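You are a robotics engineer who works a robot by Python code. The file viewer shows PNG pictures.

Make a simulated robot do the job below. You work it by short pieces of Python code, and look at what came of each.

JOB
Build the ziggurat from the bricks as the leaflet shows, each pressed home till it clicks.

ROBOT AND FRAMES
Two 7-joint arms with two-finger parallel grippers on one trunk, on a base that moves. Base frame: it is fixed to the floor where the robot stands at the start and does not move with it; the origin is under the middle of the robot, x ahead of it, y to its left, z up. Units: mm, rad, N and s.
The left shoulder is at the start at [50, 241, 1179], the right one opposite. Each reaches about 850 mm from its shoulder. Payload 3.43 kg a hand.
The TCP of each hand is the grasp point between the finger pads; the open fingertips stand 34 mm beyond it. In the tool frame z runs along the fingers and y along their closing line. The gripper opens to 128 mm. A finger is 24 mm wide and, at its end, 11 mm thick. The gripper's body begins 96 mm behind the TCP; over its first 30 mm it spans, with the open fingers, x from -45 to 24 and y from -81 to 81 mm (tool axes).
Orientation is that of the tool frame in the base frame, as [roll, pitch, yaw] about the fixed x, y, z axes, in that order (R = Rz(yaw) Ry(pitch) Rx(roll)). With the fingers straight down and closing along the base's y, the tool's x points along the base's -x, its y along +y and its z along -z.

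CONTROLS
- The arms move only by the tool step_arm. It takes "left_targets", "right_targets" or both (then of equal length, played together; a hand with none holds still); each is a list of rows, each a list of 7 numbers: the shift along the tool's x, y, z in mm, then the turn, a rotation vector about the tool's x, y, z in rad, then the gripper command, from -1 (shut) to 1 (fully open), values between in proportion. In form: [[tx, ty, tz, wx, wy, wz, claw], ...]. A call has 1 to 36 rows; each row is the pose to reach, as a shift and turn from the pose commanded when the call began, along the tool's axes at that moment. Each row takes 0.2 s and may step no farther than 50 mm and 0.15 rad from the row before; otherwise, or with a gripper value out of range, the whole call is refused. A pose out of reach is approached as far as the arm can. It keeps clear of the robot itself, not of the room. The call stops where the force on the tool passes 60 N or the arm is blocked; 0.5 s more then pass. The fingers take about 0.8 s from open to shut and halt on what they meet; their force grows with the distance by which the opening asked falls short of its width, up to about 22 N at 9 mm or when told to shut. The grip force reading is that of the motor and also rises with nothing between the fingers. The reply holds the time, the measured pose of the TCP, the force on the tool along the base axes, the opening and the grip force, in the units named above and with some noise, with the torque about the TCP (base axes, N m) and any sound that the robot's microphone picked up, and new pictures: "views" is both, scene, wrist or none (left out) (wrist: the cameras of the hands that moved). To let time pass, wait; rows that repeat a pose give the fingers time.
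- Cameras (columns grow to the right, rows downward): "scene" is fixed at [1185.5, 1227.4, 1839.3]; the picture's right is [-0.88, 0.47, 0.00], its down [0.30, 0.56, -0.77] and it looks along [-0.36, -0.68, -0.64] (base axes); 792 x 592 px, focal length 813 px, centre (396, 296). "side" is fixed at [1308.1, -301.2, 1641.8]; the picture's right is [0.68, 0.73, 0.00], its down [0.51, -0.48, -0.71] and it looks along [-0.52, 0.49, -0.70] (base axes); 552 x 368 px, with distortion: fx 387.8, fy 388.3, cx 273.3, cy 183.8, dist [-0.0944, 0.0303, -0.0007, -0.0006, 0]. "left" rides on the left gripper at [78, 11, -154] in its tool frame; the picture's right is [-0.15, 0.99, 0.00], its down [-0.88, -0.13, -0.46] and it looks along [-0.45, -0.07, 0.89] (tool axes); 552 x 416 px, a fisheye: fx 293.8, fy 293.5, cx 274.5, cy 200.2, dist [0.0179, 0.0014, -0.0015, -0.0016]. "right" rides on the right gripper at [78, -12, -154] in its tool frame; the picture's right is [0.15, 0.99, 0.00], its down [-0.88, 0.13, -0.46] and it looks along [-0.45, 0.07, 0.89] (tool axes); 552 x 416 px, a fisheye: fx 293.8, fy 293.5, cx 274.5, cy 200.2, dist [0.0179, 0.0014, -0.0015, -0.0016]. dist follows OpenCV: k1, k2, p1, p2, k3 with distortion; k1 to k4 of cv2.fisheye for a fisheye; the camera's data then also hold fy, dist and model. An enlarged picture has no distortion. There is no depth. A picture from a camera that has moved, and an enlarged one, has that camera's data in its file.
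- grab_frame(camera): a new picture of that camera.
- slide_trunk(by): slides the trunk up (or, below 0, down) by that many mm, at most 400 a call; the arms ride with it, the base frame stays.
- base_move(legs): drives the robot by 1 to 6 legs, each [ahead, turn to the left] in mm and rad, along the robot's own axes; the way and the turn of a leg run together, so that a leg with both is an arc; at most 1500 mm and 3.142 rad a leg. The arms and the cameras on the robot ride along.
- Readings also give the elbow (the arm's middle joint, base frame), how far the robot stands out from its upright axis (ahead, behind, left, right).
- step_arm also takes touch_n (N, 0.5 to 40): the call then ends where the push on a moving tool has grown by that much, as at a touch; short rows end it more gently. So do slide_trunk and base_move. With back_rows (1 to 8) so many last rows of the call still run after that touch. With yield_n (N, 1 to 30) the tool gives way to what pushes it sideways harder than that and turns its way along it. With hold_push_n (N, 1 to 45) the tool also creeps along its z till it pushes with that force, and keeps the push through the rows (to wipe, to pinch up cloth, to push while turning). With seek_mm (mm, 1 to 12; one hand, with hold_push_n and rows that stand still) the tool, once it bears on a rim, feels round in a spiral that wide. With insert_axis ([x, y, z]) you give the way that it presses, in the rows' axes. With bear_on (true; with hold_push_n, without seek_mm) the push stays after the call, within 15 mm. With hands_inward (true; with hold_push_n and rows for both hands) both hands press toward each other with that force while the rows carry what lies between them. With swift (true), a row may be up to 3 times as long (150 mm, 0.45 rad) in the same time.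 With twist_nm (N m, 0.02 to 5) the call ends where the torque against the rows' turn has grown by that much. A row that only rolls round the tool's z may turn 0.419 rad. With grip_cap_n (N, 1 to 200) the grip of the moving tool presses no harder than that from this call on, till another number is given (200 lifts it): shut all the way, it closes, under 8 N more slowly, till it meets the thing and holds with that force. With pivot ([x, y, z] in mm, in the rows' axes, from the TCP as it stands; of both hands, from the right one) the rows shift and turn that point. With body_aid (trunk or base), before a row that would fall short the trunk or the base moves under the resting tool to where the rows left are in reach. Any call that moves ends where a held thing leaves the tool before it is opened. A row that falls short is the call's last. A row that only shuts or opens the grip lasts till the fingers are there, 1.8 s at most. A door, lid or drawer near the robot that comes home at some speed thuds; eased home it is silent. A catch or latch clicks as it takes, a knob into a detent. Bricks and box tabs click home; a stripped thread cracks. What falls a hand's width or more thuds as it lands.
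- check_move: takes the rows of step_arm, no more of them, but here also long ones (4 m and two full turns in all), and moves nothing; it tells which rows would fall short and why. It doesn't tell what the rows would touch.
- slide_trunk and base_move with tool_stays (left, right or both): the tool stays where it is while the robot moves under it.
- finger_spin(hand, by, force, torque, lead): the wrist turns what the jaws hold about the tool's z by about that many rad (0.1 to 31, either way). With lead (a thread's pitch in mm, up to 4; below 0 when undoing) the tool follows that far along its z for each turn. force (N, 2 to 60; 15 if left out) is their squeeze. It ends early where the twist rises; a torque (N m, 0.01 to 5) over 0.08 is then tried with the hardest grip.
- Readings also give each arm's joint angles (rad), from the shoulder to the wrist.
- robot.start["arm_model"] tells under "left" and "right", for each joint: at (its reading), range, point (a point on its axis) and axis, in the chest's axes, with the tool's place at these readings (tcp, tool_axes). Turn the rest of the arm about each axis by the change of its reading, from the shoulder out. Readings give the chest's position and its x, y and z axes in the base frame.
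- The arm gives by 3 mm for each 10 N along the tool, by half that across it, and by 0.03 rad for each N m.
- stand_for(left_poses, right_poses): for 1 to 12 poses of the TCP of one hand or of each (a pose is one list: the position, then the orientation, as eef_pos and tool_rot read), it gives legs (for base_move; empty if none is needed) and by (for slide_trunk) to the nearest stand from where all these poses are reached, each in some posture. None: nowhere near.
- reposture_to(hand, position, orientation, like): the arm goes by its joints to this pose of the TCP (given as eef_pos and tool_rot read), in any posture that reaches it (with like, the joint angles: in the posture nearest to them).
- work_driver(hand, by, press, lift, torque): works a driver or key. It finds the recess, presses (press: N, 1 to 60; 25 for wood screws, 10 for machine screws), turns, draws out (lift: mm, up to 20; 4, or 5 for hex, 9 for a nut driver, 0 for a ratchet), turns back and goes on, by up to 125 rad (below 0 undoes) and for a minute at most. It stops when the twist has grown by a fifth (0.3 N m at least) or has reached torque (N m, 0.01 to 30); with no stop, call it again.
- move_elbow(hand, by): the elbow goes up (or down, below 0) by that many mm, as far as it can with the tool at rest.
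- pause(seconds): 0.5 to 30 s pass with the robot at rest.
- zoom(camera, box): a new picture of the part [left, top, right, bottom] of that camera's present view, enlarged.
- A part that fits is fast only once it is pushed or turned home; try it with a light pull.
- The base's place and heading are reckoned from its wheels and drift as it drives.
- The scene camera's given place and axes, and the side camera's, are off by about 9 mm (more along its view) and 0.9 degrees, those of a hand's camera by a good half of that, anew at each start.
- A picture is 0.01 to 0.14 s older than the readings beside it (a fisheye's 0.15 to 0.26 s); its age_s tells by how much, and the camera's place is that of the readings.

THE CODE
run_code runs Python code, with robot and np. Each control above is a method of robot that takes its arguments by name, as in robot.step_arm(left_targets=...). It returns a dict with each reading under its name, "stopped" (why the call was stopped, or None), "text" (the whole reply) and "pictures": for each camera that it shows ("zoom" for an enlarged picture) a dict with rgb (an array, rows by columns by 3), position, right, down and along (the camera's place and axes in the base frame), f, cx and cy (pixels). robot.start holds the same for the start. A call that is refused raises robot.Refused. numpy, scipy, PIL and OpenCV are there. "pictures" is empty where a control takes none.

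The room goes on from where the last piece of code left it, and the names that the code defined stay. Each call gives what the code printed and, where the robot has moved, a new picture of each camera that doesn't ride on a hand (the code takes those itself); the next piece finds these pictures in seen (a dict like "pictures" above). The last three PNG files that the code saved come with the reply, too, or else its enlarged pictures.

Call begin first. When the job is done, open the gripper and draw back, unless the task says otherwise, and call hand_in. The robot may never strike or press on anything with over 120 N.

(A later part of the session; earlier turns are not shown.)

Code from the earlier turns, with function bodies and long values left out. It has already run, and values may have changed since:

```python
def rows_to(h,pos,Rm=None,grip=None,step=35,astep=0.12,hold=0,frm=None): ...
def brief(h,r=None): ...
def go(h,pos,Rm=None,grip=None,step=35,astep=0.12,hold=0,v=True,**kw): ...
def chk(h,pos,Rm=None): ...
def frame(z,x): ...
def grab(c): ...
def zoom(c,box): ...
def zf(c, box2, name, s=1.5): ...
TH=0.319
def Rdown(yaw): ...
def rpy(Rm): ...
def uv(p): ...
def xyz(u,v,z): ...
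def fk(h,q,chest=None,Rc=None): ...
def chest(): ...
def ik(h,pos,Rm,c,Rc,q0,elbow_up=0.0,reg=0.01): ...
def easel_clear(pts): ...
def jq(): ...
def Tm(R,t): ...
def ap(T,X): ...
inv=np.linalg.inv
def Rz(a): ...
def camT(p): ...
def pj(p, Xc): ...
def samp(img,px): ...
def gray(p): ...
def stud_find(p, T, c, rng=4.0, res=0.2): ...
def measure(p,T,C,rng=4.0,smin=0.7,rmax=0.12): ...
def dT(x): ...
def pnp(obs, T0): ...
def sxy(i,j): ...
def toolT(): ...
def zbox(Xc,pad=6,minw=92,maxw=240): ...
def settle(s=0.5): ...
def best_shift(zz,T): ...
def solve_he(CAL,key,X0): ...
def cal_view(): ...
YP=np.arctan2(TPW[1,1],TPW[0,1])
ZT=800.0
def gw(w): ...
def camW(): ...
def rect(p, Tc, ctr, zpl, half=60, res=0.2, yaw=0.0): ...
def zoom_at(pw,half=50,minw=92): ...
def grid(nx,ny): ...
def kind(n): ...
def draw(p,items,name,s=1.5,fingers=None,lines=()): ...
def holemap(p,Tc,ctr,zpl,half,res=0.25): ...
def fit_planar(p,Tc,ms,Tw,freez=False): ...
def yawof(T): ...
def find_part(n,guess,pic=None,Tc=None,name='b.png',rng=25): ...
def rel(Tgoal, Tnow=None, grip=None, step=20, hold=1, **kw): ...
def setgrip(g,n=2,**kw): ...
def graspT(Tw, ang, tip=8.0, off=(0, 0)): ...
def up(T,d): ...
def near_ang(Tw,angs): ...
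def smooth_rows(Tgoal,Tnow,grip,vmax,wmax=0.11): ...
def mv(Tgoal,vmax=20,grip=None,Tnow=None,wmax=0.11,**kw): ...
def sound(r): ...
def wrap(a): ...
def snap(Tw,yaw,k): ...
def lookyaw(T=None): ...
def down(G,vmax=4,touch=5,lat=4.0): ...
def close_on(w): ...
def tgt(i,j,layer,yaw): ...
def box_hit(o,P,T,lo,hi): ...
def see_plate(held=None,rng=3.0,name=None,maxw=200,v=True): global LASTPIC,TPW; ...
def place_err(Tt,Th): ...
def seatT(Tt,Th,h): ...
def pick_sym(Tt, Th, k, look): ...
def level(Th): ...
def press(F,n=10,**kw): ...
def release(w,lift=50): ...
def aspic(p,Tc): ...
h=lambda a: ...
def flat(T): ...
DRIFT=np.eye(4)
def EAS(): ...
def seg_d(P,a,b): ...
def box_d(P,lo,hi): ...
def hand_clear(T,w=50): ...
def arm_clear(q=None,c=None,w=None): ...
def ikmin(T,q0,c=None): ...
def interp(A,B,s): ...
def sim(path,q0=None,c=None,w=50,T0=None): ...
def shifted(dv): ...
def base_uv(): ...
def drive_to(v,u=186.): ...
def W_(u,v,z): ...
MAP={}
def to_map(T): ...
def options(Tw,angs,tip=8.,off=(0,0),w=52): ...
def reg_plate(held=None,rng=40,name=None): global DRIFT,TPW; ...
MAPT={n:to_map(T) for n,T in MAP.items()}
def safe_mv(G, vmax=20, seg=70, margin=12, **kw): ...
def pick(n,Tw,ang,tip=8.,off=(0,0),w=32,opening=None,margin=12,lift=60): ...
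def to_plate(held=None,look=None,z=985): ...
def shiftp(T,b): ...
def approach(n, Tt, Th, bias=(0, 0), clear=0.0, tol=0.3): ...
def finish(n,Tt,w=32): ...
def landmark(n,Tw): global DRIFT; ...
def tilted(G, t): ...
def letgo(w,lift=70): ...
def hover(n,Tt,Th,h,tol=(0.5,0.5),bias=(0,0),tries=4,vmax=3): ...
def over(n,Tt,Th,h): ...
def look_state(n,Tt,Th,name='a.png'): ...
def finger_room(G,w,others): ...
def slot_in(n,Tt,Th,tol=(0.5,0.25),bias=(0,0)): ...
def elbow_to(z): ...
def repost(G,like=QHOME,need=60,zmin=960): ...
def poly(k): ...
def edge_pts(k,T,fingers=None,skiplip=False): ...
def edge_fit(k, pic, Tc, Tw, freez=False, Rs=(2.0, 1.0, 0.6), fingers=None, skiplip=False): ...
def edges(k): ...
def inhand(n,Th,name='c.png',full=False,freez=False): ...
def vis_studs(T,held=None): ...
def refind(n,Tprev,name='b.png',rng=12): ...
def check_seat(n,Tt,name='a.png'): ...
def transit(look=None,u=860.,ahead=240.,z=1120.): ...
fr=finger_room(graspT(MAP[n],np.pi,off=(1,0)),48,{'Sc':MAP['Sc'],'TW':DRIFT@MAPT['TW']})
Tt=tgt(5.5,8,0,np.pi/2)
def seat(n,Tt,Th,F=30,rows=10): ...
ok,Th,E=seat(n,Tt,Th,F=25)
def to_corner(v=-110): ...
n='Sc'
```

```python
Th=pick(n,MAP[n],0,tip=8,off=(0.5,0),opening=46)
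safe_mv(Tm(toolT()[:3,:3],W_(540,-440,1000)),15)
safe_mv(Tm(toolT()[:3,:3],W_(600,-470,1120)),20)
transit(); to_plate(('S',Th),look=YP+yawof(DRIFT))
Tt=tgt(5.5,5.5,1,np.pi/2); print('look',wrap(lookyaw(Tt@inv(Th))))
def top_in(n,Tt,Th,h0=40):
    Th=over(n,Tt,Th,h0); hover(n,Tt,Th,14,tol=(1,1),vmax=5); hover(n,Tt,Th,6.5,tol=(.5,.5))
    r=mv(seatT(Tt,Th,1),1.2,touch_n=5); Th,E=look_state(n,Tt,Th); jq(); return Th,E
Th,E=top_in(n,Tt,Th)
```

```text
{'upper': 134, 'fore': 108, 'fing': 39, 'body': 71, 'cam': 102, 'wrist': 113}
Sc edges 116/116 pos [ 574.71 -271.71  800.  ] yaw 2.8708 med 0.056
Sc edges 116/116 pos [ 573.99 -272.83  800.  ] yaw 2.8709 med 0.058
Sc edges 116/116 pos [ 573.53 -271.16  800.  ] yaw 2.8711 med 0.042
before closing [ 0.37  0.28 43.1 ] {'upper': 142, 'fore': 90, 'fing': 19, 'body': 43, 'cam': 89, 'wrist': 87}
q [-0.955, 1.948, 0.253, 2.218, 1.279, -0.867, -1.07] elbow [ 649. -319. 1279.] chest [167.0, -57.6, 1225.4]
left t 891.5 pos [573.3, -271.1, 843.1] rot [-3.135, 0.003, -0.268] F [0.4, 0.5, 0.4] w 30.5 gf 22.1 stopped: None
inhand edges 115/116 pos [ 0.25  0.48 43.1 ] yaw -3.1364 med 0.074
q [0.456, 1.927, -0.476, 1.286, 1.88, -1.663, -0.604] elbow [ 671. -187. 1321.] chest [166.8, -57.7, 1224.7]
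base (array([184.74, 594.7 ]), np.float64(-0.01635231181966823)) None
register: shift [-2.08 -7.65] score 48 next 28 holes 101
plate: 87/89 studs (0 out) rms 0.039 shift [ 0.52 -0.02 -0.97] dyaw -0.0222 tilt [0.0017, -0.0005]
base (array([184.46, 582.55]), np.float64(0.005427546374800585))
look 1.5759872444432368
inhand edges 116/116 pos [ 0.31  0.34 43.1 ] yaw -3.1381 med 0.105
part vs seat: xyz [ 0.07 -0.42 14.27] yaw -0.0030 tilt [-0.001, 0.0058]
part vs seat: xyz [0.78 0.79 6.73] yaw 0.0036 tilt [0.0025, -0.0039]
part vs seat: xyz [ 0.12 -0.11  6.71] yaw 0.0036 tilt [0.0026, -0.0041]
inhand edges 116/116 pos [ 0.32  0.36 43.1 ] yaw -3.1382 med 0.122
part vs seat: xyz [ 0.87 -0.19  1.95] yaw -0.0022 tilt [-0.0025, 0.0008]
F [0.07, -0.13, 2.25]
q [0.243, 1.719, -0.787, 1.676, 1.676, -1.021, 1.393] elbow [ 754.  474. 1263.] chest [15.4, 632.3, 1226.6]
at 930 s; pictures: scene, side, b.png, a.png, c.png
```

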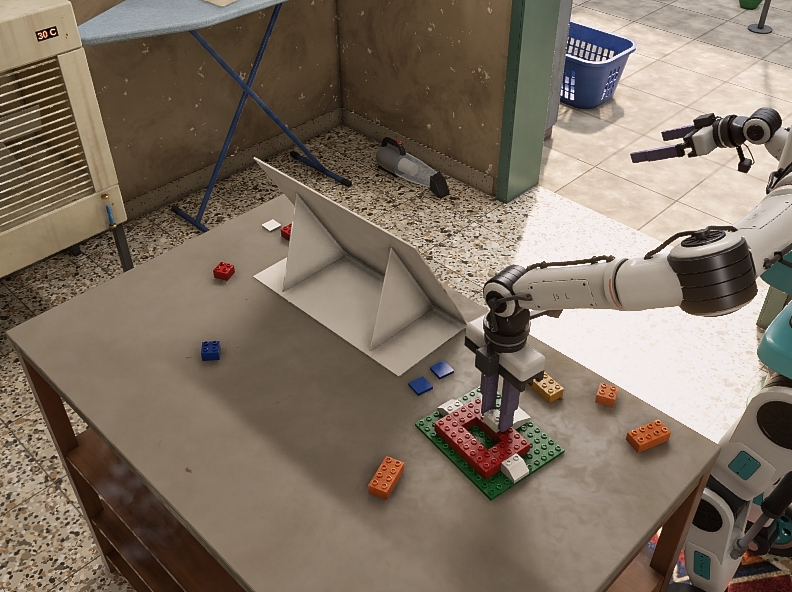

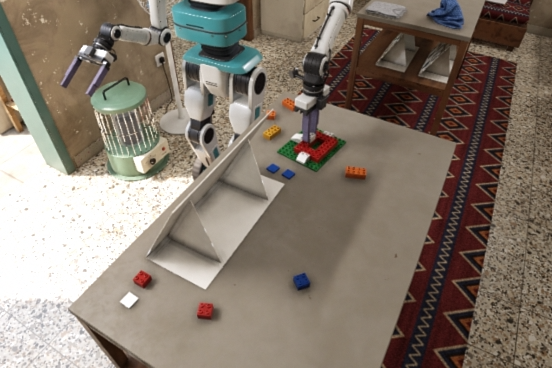

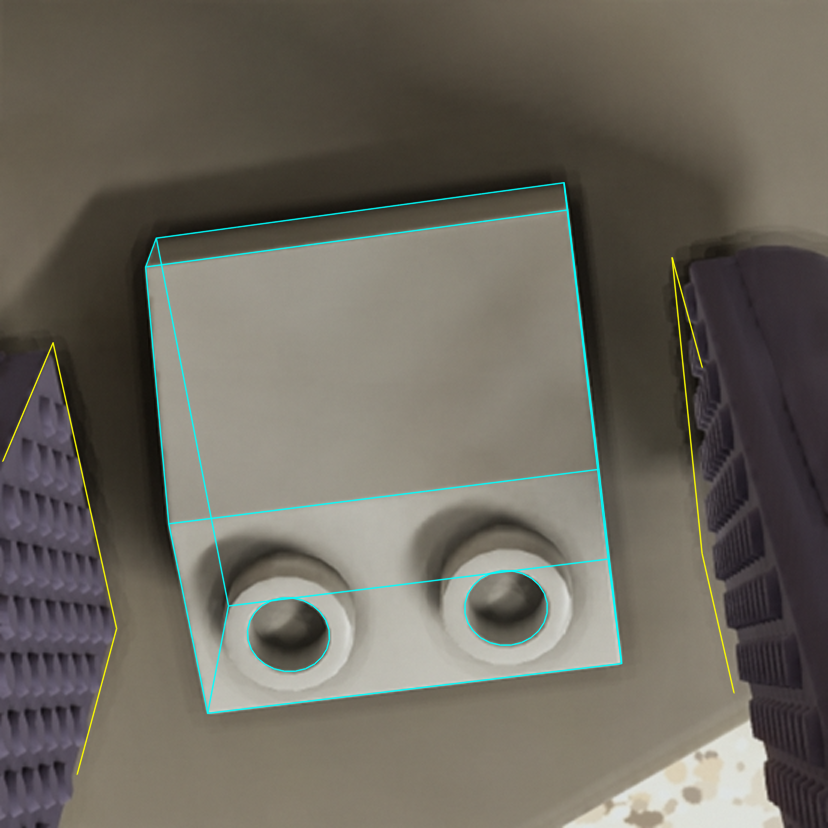

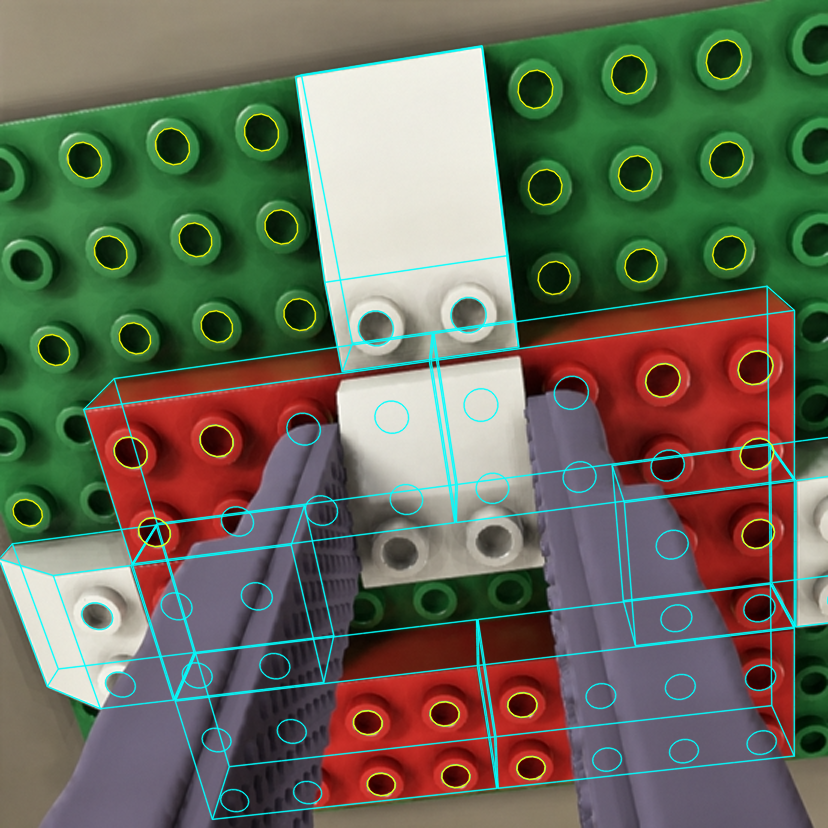

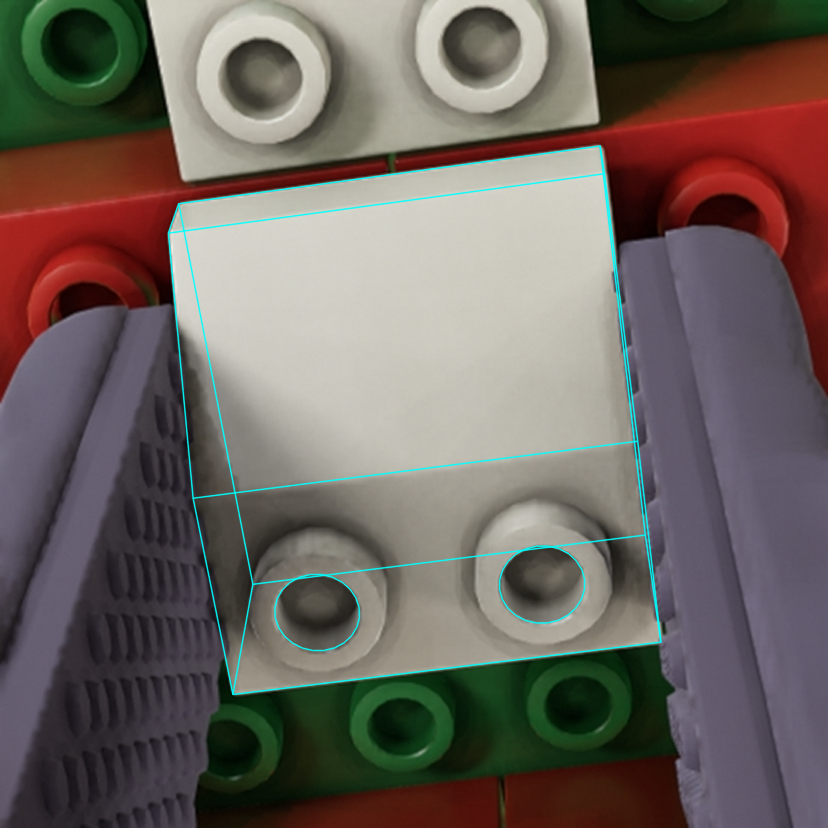

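```python
Th=inhand(n,Th,freez=True); E=place_err(Tt,Th)
assert np.linalg.norm(E[:2,3])<0.7 and E[2,3]<4.2
ok,Th,E=seat(n,Tt,Th,F=23)
assert ok and abs(E[2,3])<2
finish(n,Tt); jq()
```

```text
inhand edges 115/116 pos [ 0.67  0.46 42.15] yaw -3.1370 med 0.063
part vs seat: xyz [ 0.51 -0.08  2.9 ] yaw -0.0034 tilt [-0.0025, 0.0008]
   >> heard: click
left t 931.7 pos [636.6, 437.9, 865.9] rot [3.139, 0.006, -3.118] F [-2.8, 2.9, 23.9] w 30.5 gf 21.9 stopped: None
mean [-1.57, 2.84, 18.91] tq [0.16, 0.0, -0.01]
inhand edges 115/116 pos [ 0.77  0.51 41.69] yaw -3.1383 med 0.047
part vs seat: xyz [ 0.52 -0.06 -0.32] yaw -0.0017 tilt [-0.0086, -0.0005]
unloaded [-0.56, 0.03, 6.0]
left t 938.8 pos [636.7, 437.9, 866.2] rot [-3.141, 0.005, -3.123] F [-0.1, 0.0, -0.9] w 41.1 gf 0.0 stopped: None
plate: 57/64 studs (0 out) rms 0.034 shift [-0.27 -0.31  1.72] dyaw -0.0046 tilt [0.0014, -0.0008]
seat Sc edges 104/116 offset [ 0.43 -0.05 -0.53] yaw -0.0006 med 0.033
q [0.283, 1.815, -0.763, 1.728, 1.747, -1.077, 1.382] elbow [ 751.  484. 1290.] chest [16.3, 631.2, 1226.8]
at 944 s; pictures: scene, side, c.png, a.png
```

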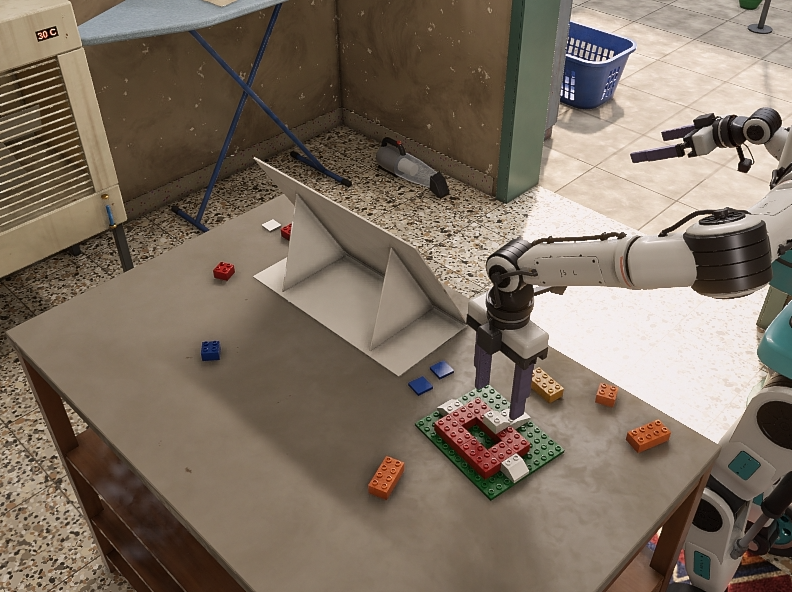

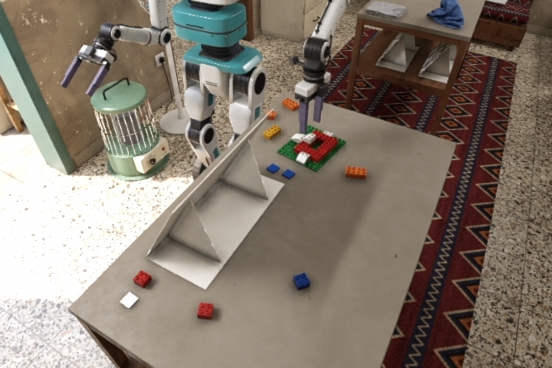

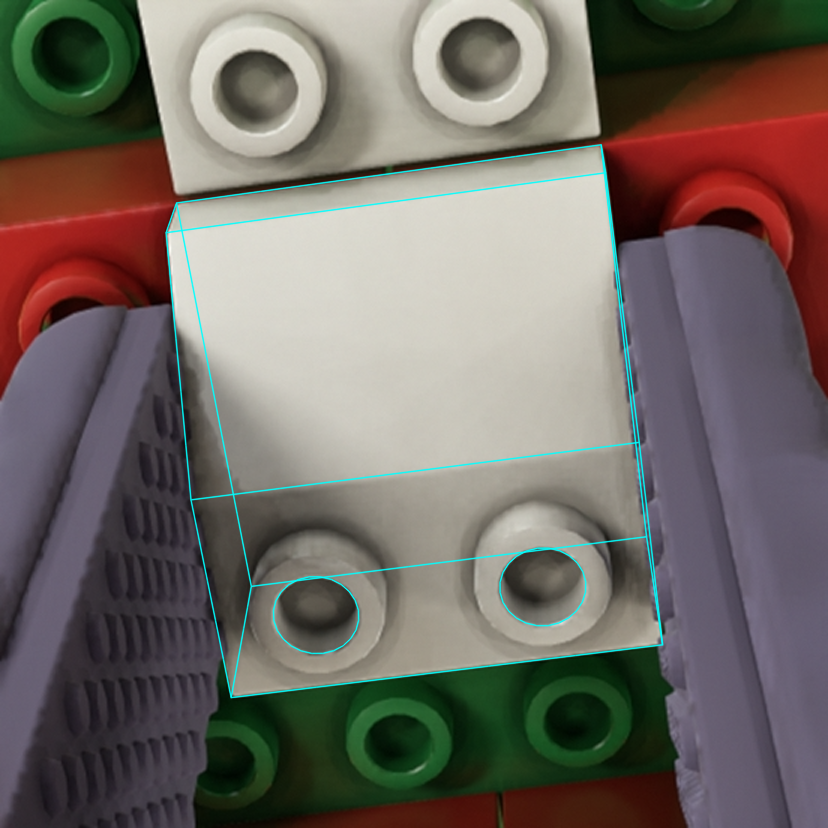

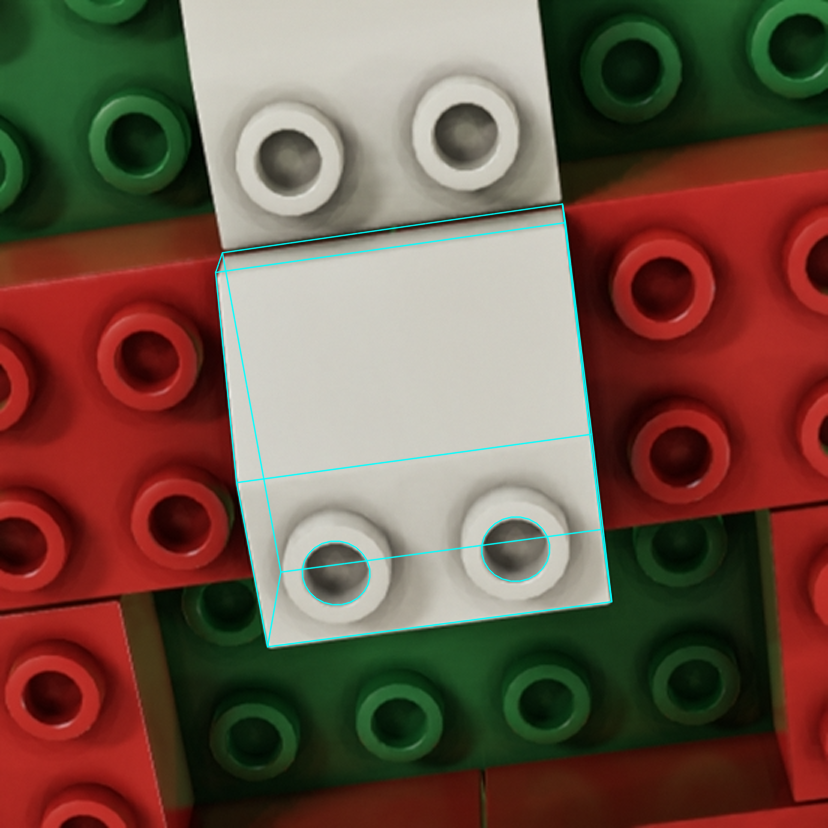

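```python
def hover_find(n,pm,v_base=None,z=960,look=None,w=90):
    T=toolT()
    if T[2,3]<z-5: safe_mv(Tm(T[:3,:3],[*T[:2,3],z]),20)
    setgrip(gw(w),3)
    if v_base is not None: drive_to(v_base)
    look=YP-np.pi/2+yawof(DRIFT) if look is None else look
    p=W_(pm[0],pm[1],810); Rm=Rdown(look)
    safe_mv(Tm(Rm,np.r_[p[:2],z]+Rm[:,0]*0),25); settle(); jq()
    MAP[n]=find_part(n,p); MAPT[n]=to_map(MAP[n]); return MAP[n]
n='O4'; Tw=hover_find(n,(557,366),720,z=980)
options(Tw,[0,np.pi/2,np.pi,-np.pi/2])
```

```text
base (array([183.19, 719.49]), np.float64(0.012427546374801146)) None
q [0.501, 1.278, -0.405, 2.112, 1.401, -1.798, 0.469] elbow [ 749.  552. 1152.] chest [-11.4, 766.3, 1227.4]
O4 studs 4 / 4 pos [426.87 487.   800.  ] uv [558.06 328.56] yaw 0.5523 rms 0.01 | free z 800.33 0.005
ang 0.00 look 0.23 [ 0.19  1.12 -0.43  1.98  1.08 -1.56  2.48] 0.0 {'upper': 477, 'fore': 273, 'fing': 247, 'body': 218, 'cam': 291, 'wrist': 256} [ 731.  574. 1091.]
ang 1.57 look 1.80 [ 0.35  1.22 -0.66  1.98  1.15 -1.45 -2.18] 0.3 {'upper': 483, 'fore': 273, 'fing': 258, 'body': 236, 'cam': 198, 'wrist': 256} [ 741.  563. 1122.]
ang 3.14 look -2.91 [ 0.31  1.2  -0.6   1.98  1.14 -1.47 -0.62] 0.0 {'upper': 482, 'fore': 273, 'fing': 247, 'body': 218, 'cam': 269, 'wrist': 256} [ 739.  566. 1115.]
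ang -1.57 look -1.34 [ 0.25  1.17 -0.53  1.98  1.12 -1.51  0.93] 0.0 {'upper': 480, 'fore': 273, 'fing': 270, 'body': 255, 'cam': 326, 'wrist': 256} [ 736.  569. 1105.]
at 954 s; pictures: scene, side, b.png
```

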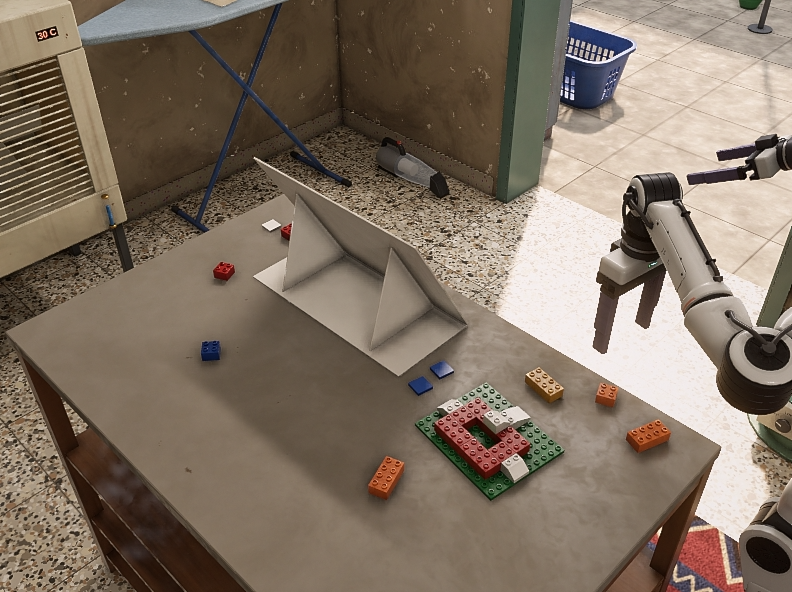

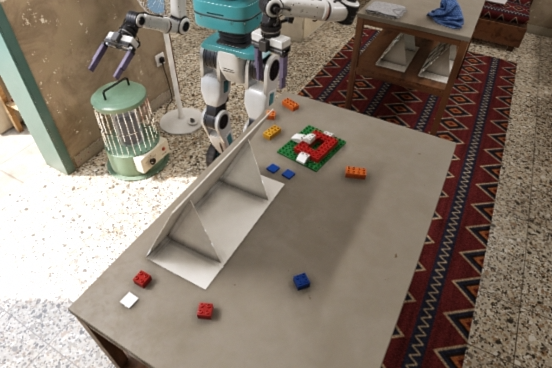

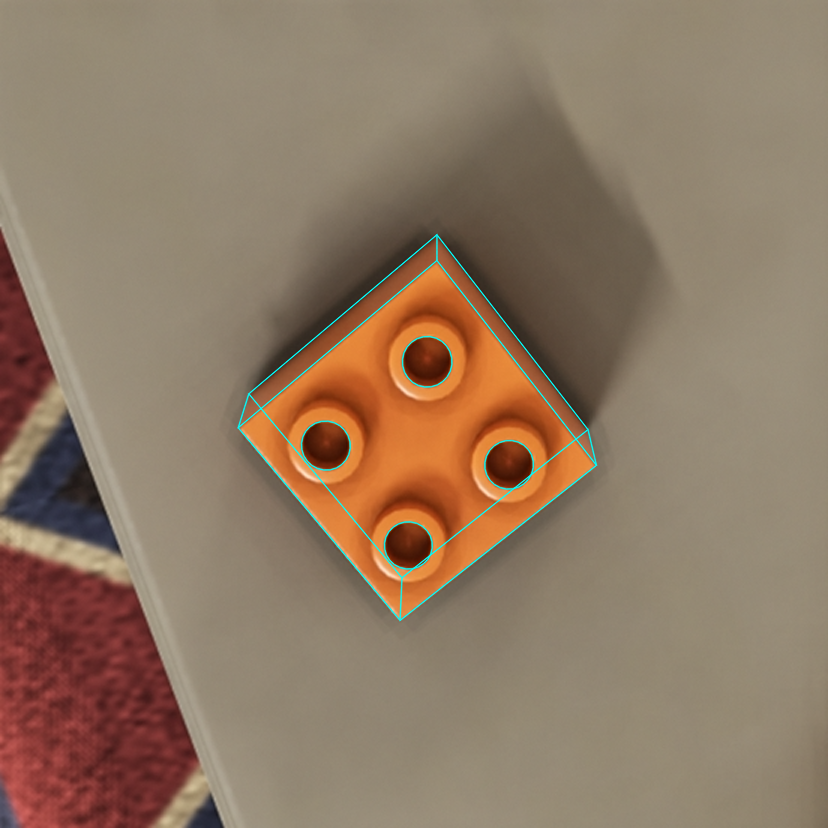

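```python
elbow_to(1260); jq()
Th=pick(n,Tw,-np.pi/2,tip=9,off=(0,-8))
safe_mv(up(toolT(),70),20); to_plate(('4',Th),look=YP+yawof(DRIFT))
Tt=pick_sym(tgt(5.5,2.5,1,0),Th,'4',np.pi/2); print('tcp in plate frame',(Tt@inv(Th))[:3,3],'seat',Tt[:3,3])
Th,E=top_in(n,Tt,Th,h0=50)
```

```text
elbow None 1253.8
q [2.126, 1.403, -2.227, 2.11, 1.588, -1.433, 0.496] elbow [ 757.  554. 1254.] chest [-11.0, 767.3, 1230.7]
{'upper': 481, 'fore': 280, 'fing': 268, 'body': 259, 'cam': 330, 'wrist': 260}
O4 studs 4 / 4 pos [427.48 487.98 800.  ] uv [558.96 329.29] yaw 2.1235 rms 0.019 | free z 799.49 0.007
O4 studs 4 / 4 pos [427.47 488.41 800.  ] uv [559.08 329.71] yaw 0.5545 rms 0.025 | free z 799.75 0.022
O4 studs 4 / 4 pos [428.46 487.43 800.  ] uv [559.71 328.46] yaw -2.5875 rms 0.036 | free z 799.72 0.033
before closing [ 7.62 -0.26 43.02] {'upper': 459, 'fore': 266, 'fing': 264, 'body': 249, 'cam': 320, 'wrist': 249}
q [1.674, 1.283, -2.189, 1.95, 1.396, -1.079, 1.052] elbow [ 740.  514. 1222.] chest [-11.8, 767.5, 1224.6]
left t 970.6 pos [432.9, 481.0, 843.1] rot [-3.14, -0.003, 2.122] F [0.0, 0.4, 0.0] w 30.7 gf 21.8 stopped: None
inhand 4 studs pos [ 7.58  0.5  43.29] yaw 1.5739 rms 0.074 | 6dof pos [ 6.4   0.87 44.14] tilt [0.0364, -0.0186] rms 0.044
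base (array([178.42, 606.54]), np.float64(-0.004572453625199202)) None
register: shift [ 0.78 -3.69] score 46 next 25 holes 95
plate: 75/78 studs (0 out) rms 0.041 shift [-0.04  0.04 -0.77] dyaw 0.0003 tilt [0.0007, -0.0001]
base (array([178.03, 608.66]), np.float64(-0.001286260604971723))
tcp in plate frame [ 0.48 39.58 62.49] seat [ 0.  32.  19.2]
inhand 4 studs pos [ 7.56  0.46 43.44] yaw 1.5717 rms 0.039 | 6dof pos [ 7.08  0.68 43.8 ] tilt [0.0148, -0.0105] rms 0.028
part vs seat: xyz [-0.67  0.18 14.16] yaw 0.0007 tilt [-0.0015, 0.004]
part vs seat: xyz [ 0.46 -0.52  6.53] yaw 0.0006 tilt [-0.0003, -0.0034]
part vs seat: xyz [ 0.32 -0.47  6.58] yaw 0.0004 tilt [-0.0003, -0.0034]
inhand 4 studs pos [ 7.59  0.47 43.37] yaw 1.5721 rms 0.038 | 6dof pos [ 7.15  0.64 43.72] tilt [0.0134, -0.0083] rms 0.029
part vs seat: xyz [-0.07  0.08  2.84] yaw 0.0004 tilt [-0.0005, -0.0027]
F [-0.02, 0.72, 4.39]
q [1.616, 1.578, -2.005, 1.375, 1.653, -1.194, 1.187] elbow [ 752.  474. 1216.] chest [9.8, 649.8, 1224.3]
at 993 s; pictures: scene, side, b.png, a.png, c.png
```

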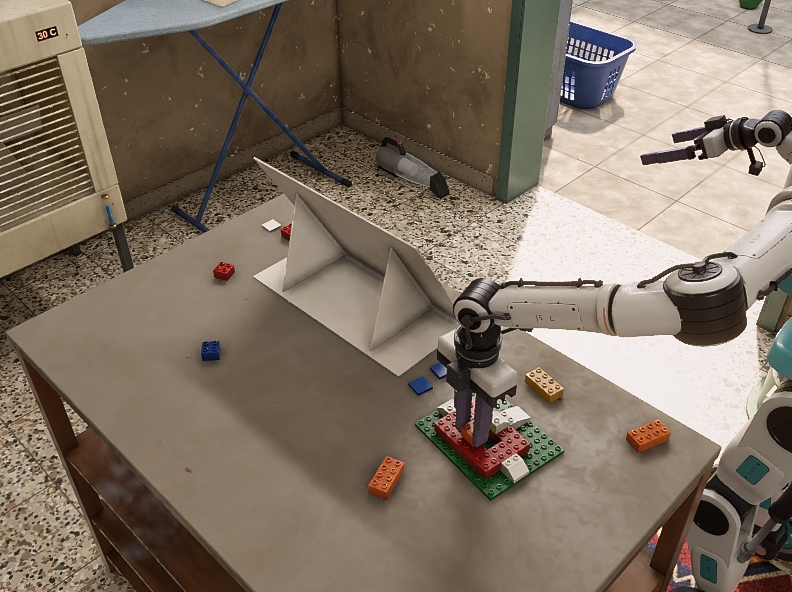

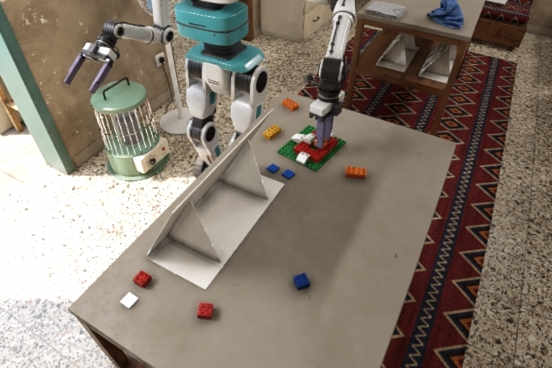

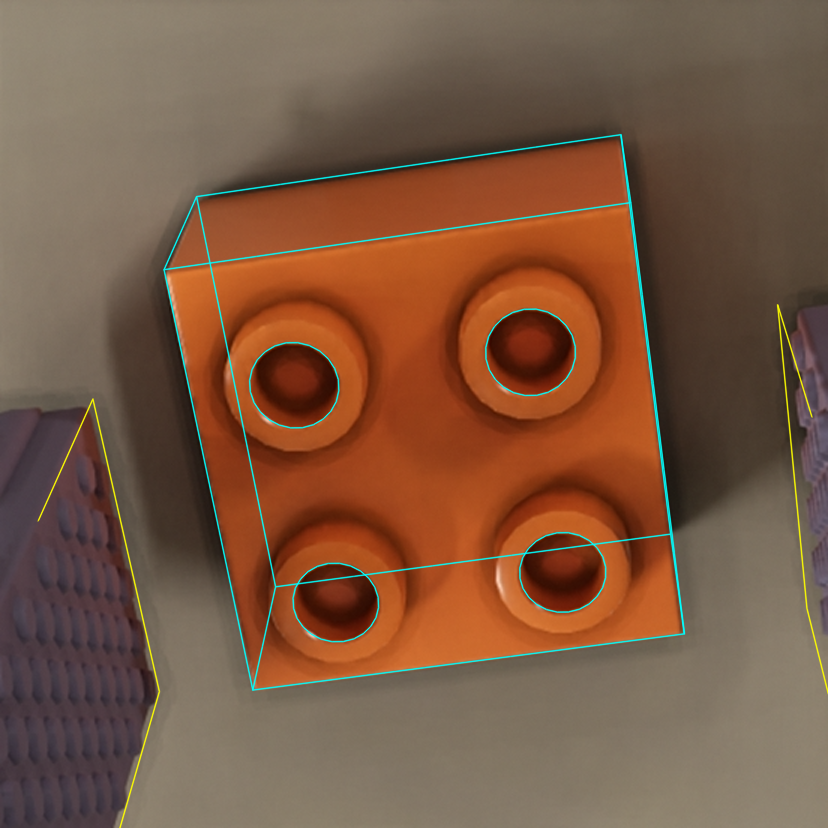

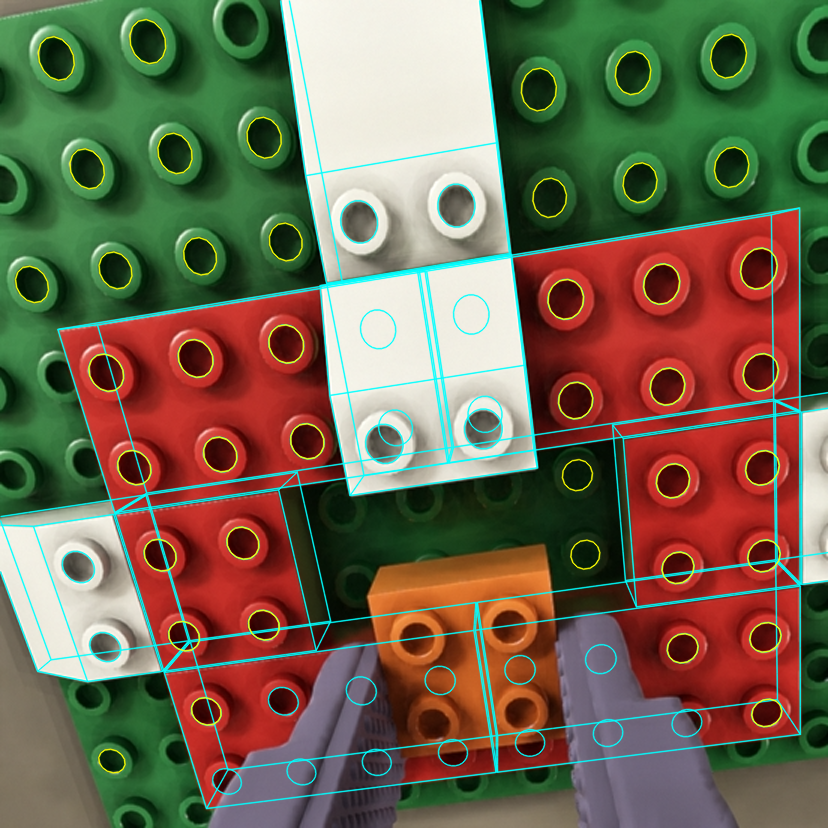

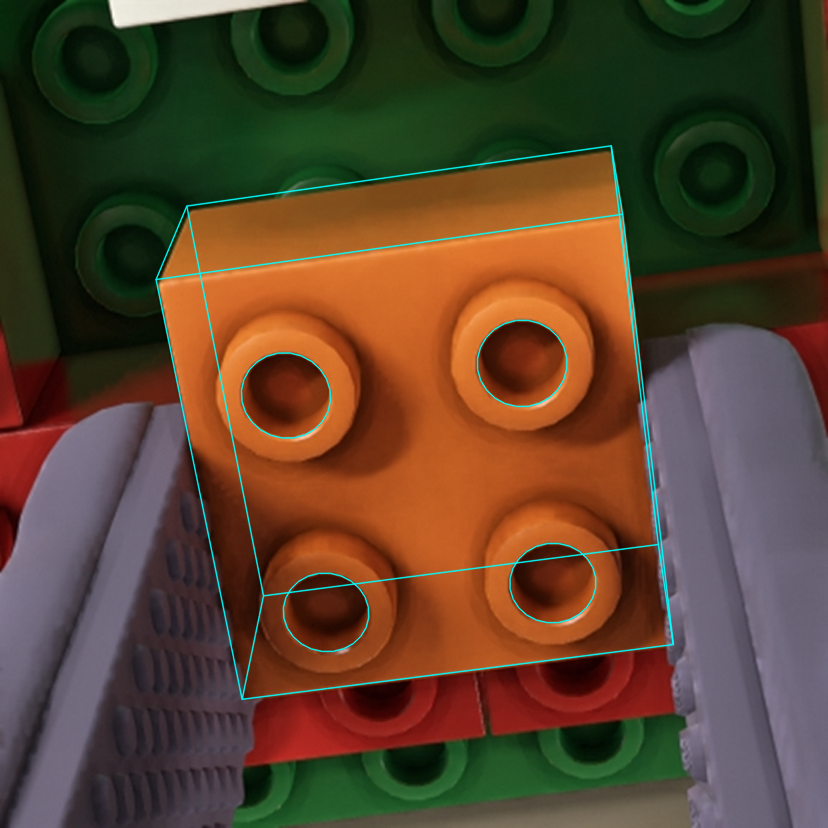

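```python
ok,Th,E=seat(n,Tt,Th,F=17)
assert ok and abs(E[2,3])<1
finish(n,Tt); jq()
```

```text
>> heard: click
left t 994.8 pos [690.9, 434.7, 868.4] rot [3.14, -0.003, -3.124] F [0.0, 3.6, 17.2] w 30.7 gf 21.6 stopped: None
mean [-0.18, 3.13, 14.3] tq [0.07, 0.06, 0.0]
inhand 4 studs pos [ 7.56  0.48 43.45] yaw 1.5718 rms 0.038 | 6dof pos [ 7.09  0.68 43.8 ] tilt [0.0142, -0.0097] rms 0.027
part vs seat: xyz [-0.13  0.03 -0.16] yaw 0.0022 tilt [0.0015, -0.0023]
unloaded [-0.39, 1.02, 4.42]
left t 1001.1 pos [690.7, 436.2, 868.1] rot [-3.141, 0.0, -3.127] F [0.3, -0.5, 0.2] w 41.0 gf 0.0 stopped: None
plate: 61/68 studs (0 out) rms 0.035 shift [-1.43  0.76  1.51] dyaw -0.0019 tilt [0.0007, -0.003]
seat O4 4 studs: offset [ 0.01 -0.03  0.06] yaw 0.0017 rms 0.003 stud heights [0.17 0.23 0.1  0.12]
q [1.663, 1.634, -1.885, 1.436, 1.595, -1.349, 1.206] elbow [ 756.  491. 1219.] chest [11.4, 648.2, 1225.0]
at 1006 s; pictures: scene, side, c.png, a.png
```

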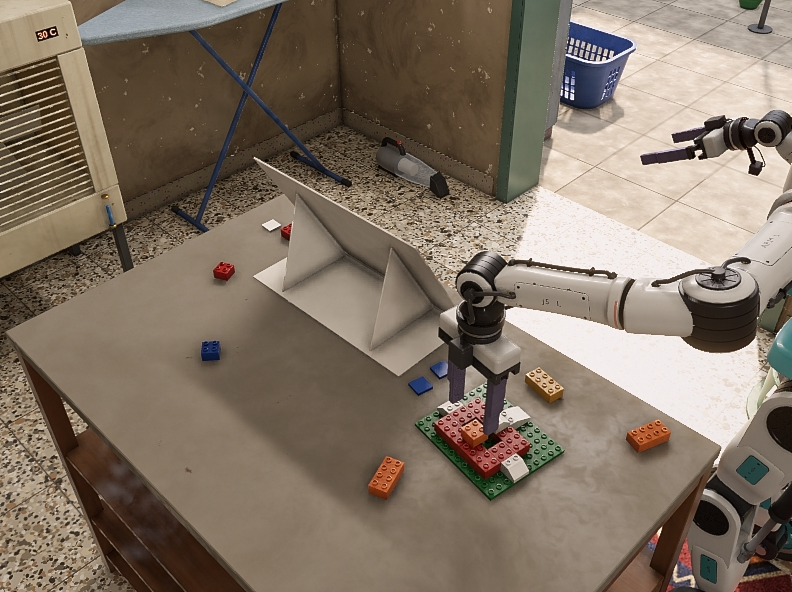

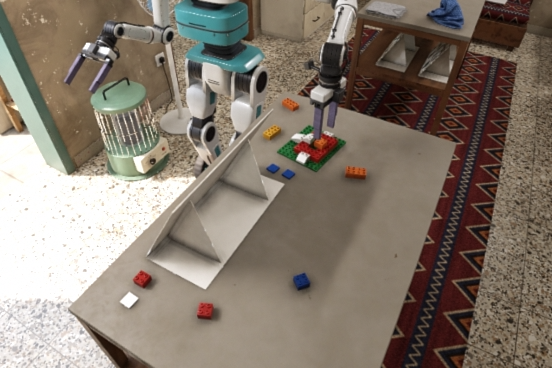

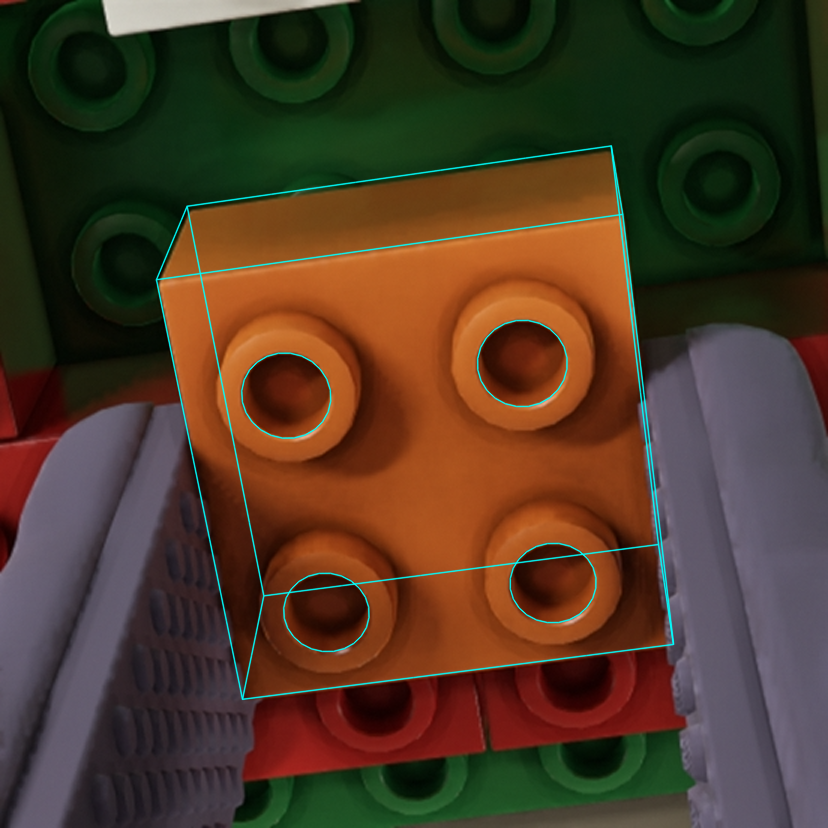

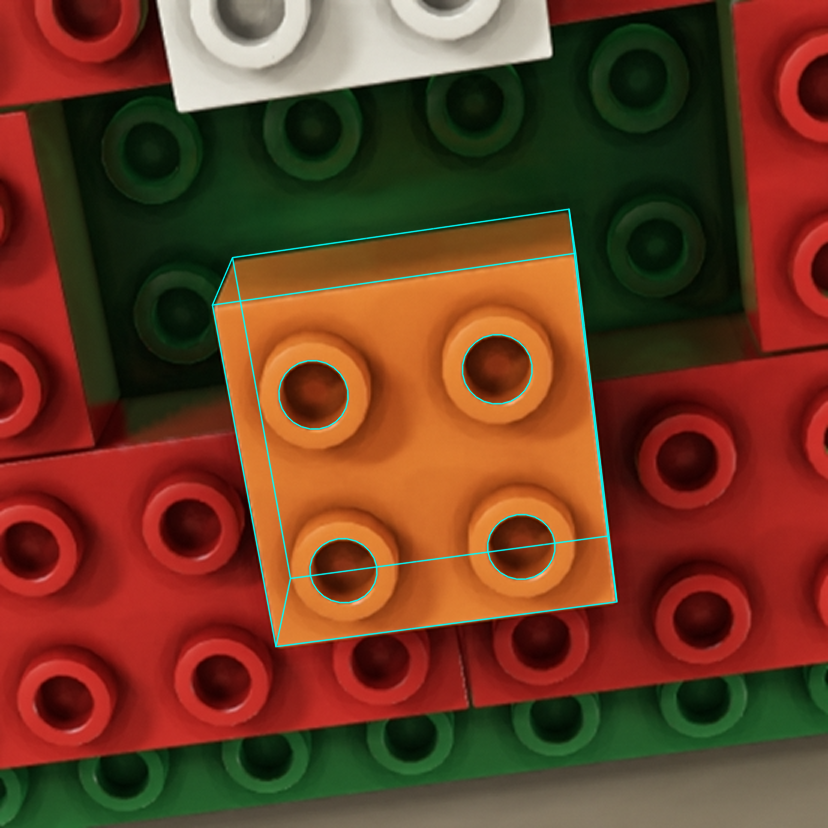

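```python
safe_mv(up(toolT(),110),20); jq()
repost(Tm(Rdown(YP-np.pi/2+yawof(DRIFT)),W_(740,380,1060)),like=np.array([0.0,2.15,-0.5,1.8,2.1,-1.1,-0.4]),need=70,zmin=960)
n='O8a'; Tw=hover_find(n,(587,468),760,z=980,w=110)
options(Tw,[np.pi/2,-np.pi/2],w=82)
```

```text
q [1.77, 1.648, -1.63, 1.454, 1.539, -1.705, 1.21] elbow [ 754.  492. 1222.] chest [11.4, 648.3, 1225.0]
repost [ 0.42  2.4  -0.91  1.97  2.22 -1.07 -0.49] 0.0 {'upper': 443, 'fore': 234, 'fing': 159, 'body': 137, 'cam': 210, 'wrist': 192} z 997 1060
left t 1011.9 pos [603.2, 530.8, 1058.8] rot [-3.14, -0.001, 1.585] F [0.1, -0.3, 0.7] w 70.1 gf 0.1 stopped: None
q [0.463, 2.372, -0.908, 1.967, 2.178, -1.107, -0.459] elbow [ 682.  581. 1423.] chest [11.4, 648.3, 1224.9]
base (array([182.97, 756.08]), np.float64(-0.01128626060497151)) None
q [-0.014, 2.255, -0.429, 2.299, 1.911, -0.834, 0.281] elbow [ 712.  630. 1413.] chest [-12.3, 798.8, 1224.1]
O8a studs 8 / 8 pos [440.95 588.6  800.  ] uv [603.29 420.62] yaw 2.9617 rms 0.007 | free z 799.92 0.005
ang 1.57 look -2.07 [-0.63  1.98 -0.16  2.15  1.39 -0.7   0.41] 0.1 {'upper': 530, 'fore': 357, 'fing': 361, 'body': 321, 'cam': 399, 'wrist': 344} [ 742.  554. 1309.]
ang -1.57 look 1.07 [-0.84  2.52 -0.36  2.11  2.27 -0.11  2.95] 30.5 {'upper': 479, 'fore': 350, 'fing': 338, 'body': 319, 'cam': 294, 'wrist': 339} [ 629.  459. 1376.]
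at 1019 s; pictures: scene, side, b.png
```

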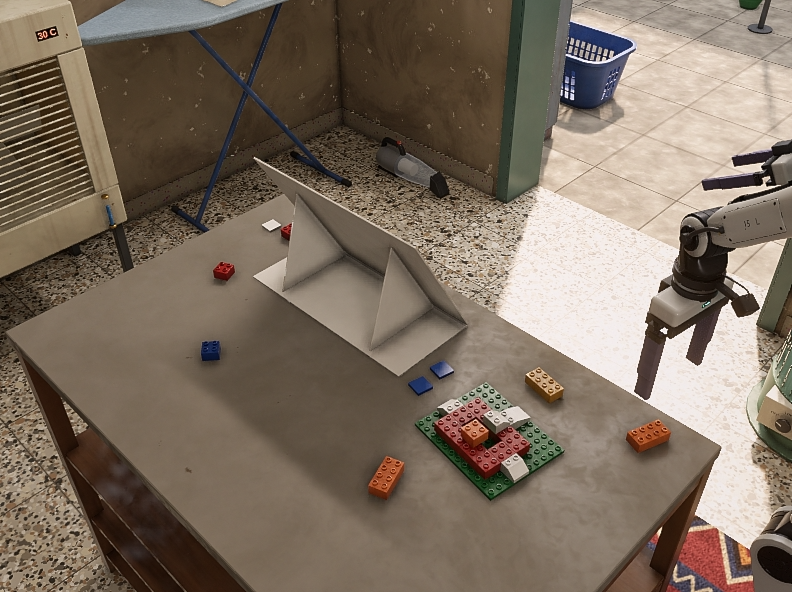

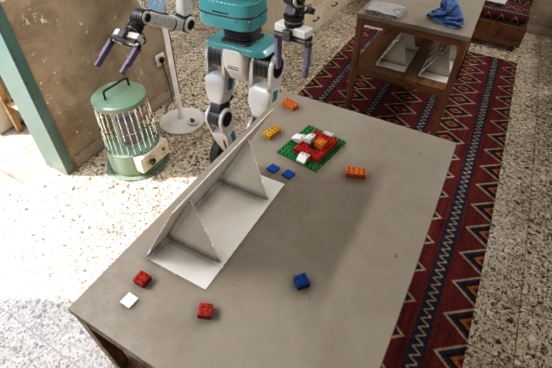

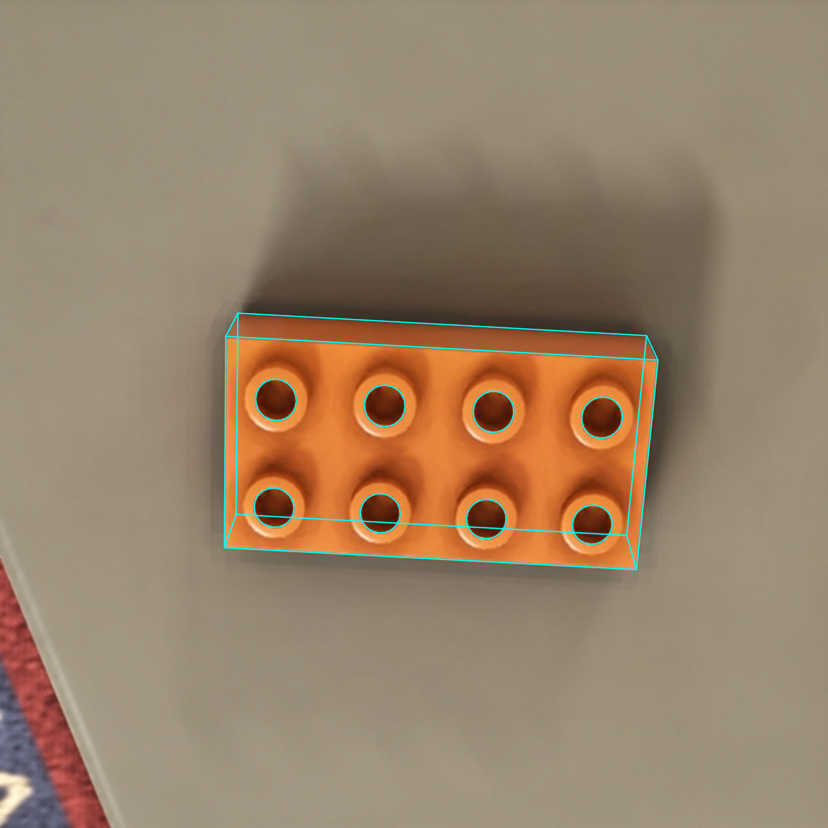

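```python
Th=pick(n,Tw,np.pi/2,tip=9.5,off=(0,-2),w=64)
safe_mv(up(toolT(),80),20); to_plate(('8',Th),look=YP-np.pi/2+yawof(DRIFT),z=995)
Tt=pick_sym(tgt(3.5,3.5,1,np.pi/2),Th,'8',0); print('tcp in plate frame',(Tt@inv(Th))[:3,3],'seat',Tt[:3,3])
Th,E=slot_in(n,Tt,Th,tol=(.6,.6),bias=(-1.5,0))
```

```text
{'upper': 572, 'fore': 366, 'fing': 360, 'body': 322, 'cam': 401, 'wrist': 351}
O8a studs 8 / 8 pos [440.72 587.76 800.  ] uv [602.81 419.89] yaw -0.1827 rms 0.029 | free z 799.53 0.006
O8a studs 8 / 8 pos [439.43 586.87 800.  ] uv [601.32 419.45] yaw -0.1802 rms 0.033 | free z 800.43 0.009
O8a studs 8 / 8 pos [438.9  587.97 800.  ] uv [601.16 420.66] yaw 2.9618 rms 0.026 | free z 799.82 0.021
before closing [-2.01 -0.48 43.11] {'upper': 531, 'fore': 357, 'fing': 360, 'body': 321, 'cam': 399, 'wrist': 344}
q [-0.616, 1.967, -0.173, 2.155, 1.379, -0.712, 0.405] elbow [ 742.  556. 1308.] chest [-11.9, 797.3, 1224.3]
left t 1031.9 pos [439.7, 589.9, 842.5] rot [3.14, 0.003, 1.388] F [-0.5, 0.2, 0.4] w 62.7 gf 22.0 stopped: None
inhand 8 studs pos [-2.27  0.5  42.85] yaw -1.5695 rms 0.028 | 6dof pos [-2.6   0.46 42.98] tilt [0.0114, 0.0014] rms 0.012
base (array([185.54, 603.24]), np.float64(-0.0052862606049717265)) None
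register: shift [-1.06 -5.71] score 39 next 30 holes 86
plate: 76/77 studs (0 out) rms 0.051 shift [ 0.14  0.08 -0.08] dyaw 0.0001 tilt [-0.0014, 0.0006]
base (array([184.49, 601.8 ]), np.float64(-0.006199058099902288))
tcp in plate frame [-34.27  15.5   62.05] seat [-32.   16.   19.2]
inhand 8 studs pos [-2.24  0.43 43.03] yaw -1.5690 rms 0.031 | 6dof pos [-2.59  0.39 43.16] tilt [0.0121, 0.0017] rms 0.016
part vs seat: xyz [ 0.6  -0.06 28.22] yaw -0.0018 tilt [-0.0049, 0.0024]
part vs seat: xyz [-0.53  0.77 22.05] yaw -0.0014 tilt [0.0023, -0.0023]
part vs seat: xyz [-0.61 -0.26 21.47] yaw -0.0014 tilt [0.0023, -0.0025]
part vs seat: xyz [ 0.4  -0.09 21.3 ] yaw -0.0013 tilt [0.0025, -0.0023]
inhand 8 studs pos [-2.25  0.47 42.95] yaw -1.5692 rms 0.038 | 6dof pos [-2.66  0.41 43.13] tilt [0.0144, 0.0019] rms 0.022
part vs seat: xyz [-0.07 -1.57  9.2 ] yaw -0.0015 tilt [-0.0053, 0.0026]
F [-0.29, 0.03, 0.26]
part vs seat: xyz [0.05 0.13 6.13] yaw 0.0077 tilt [0.0009, -0.0026]
part vs seat: xyz [0.12 0.26 6.08] yaw -0.0011 tilt [0.0007, -0.003]
inhand 8 studs pos [-2.23  0.46 42.93] yaw -1.5690 rms 0.032 | 6dof pos [-2.6   0.44 43.06] tilt [0.0129, 0.0007] rms 0.015
part vs seat: xyz [-0.02  0.31  2.85] yaw -0.0015 tilt [0.0003, 0.0042]
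F [-0.04, 0.31, 4.22]
q [0.023, 1.829, -0.724, 1.595, 1.883, -0.892, -0.354] elbow [ 749.  467. 1291.] chest [15.3, 644.2, 1224.8]
at 1062 s; pictures: scene, side, b.png, a.png, c.png
```

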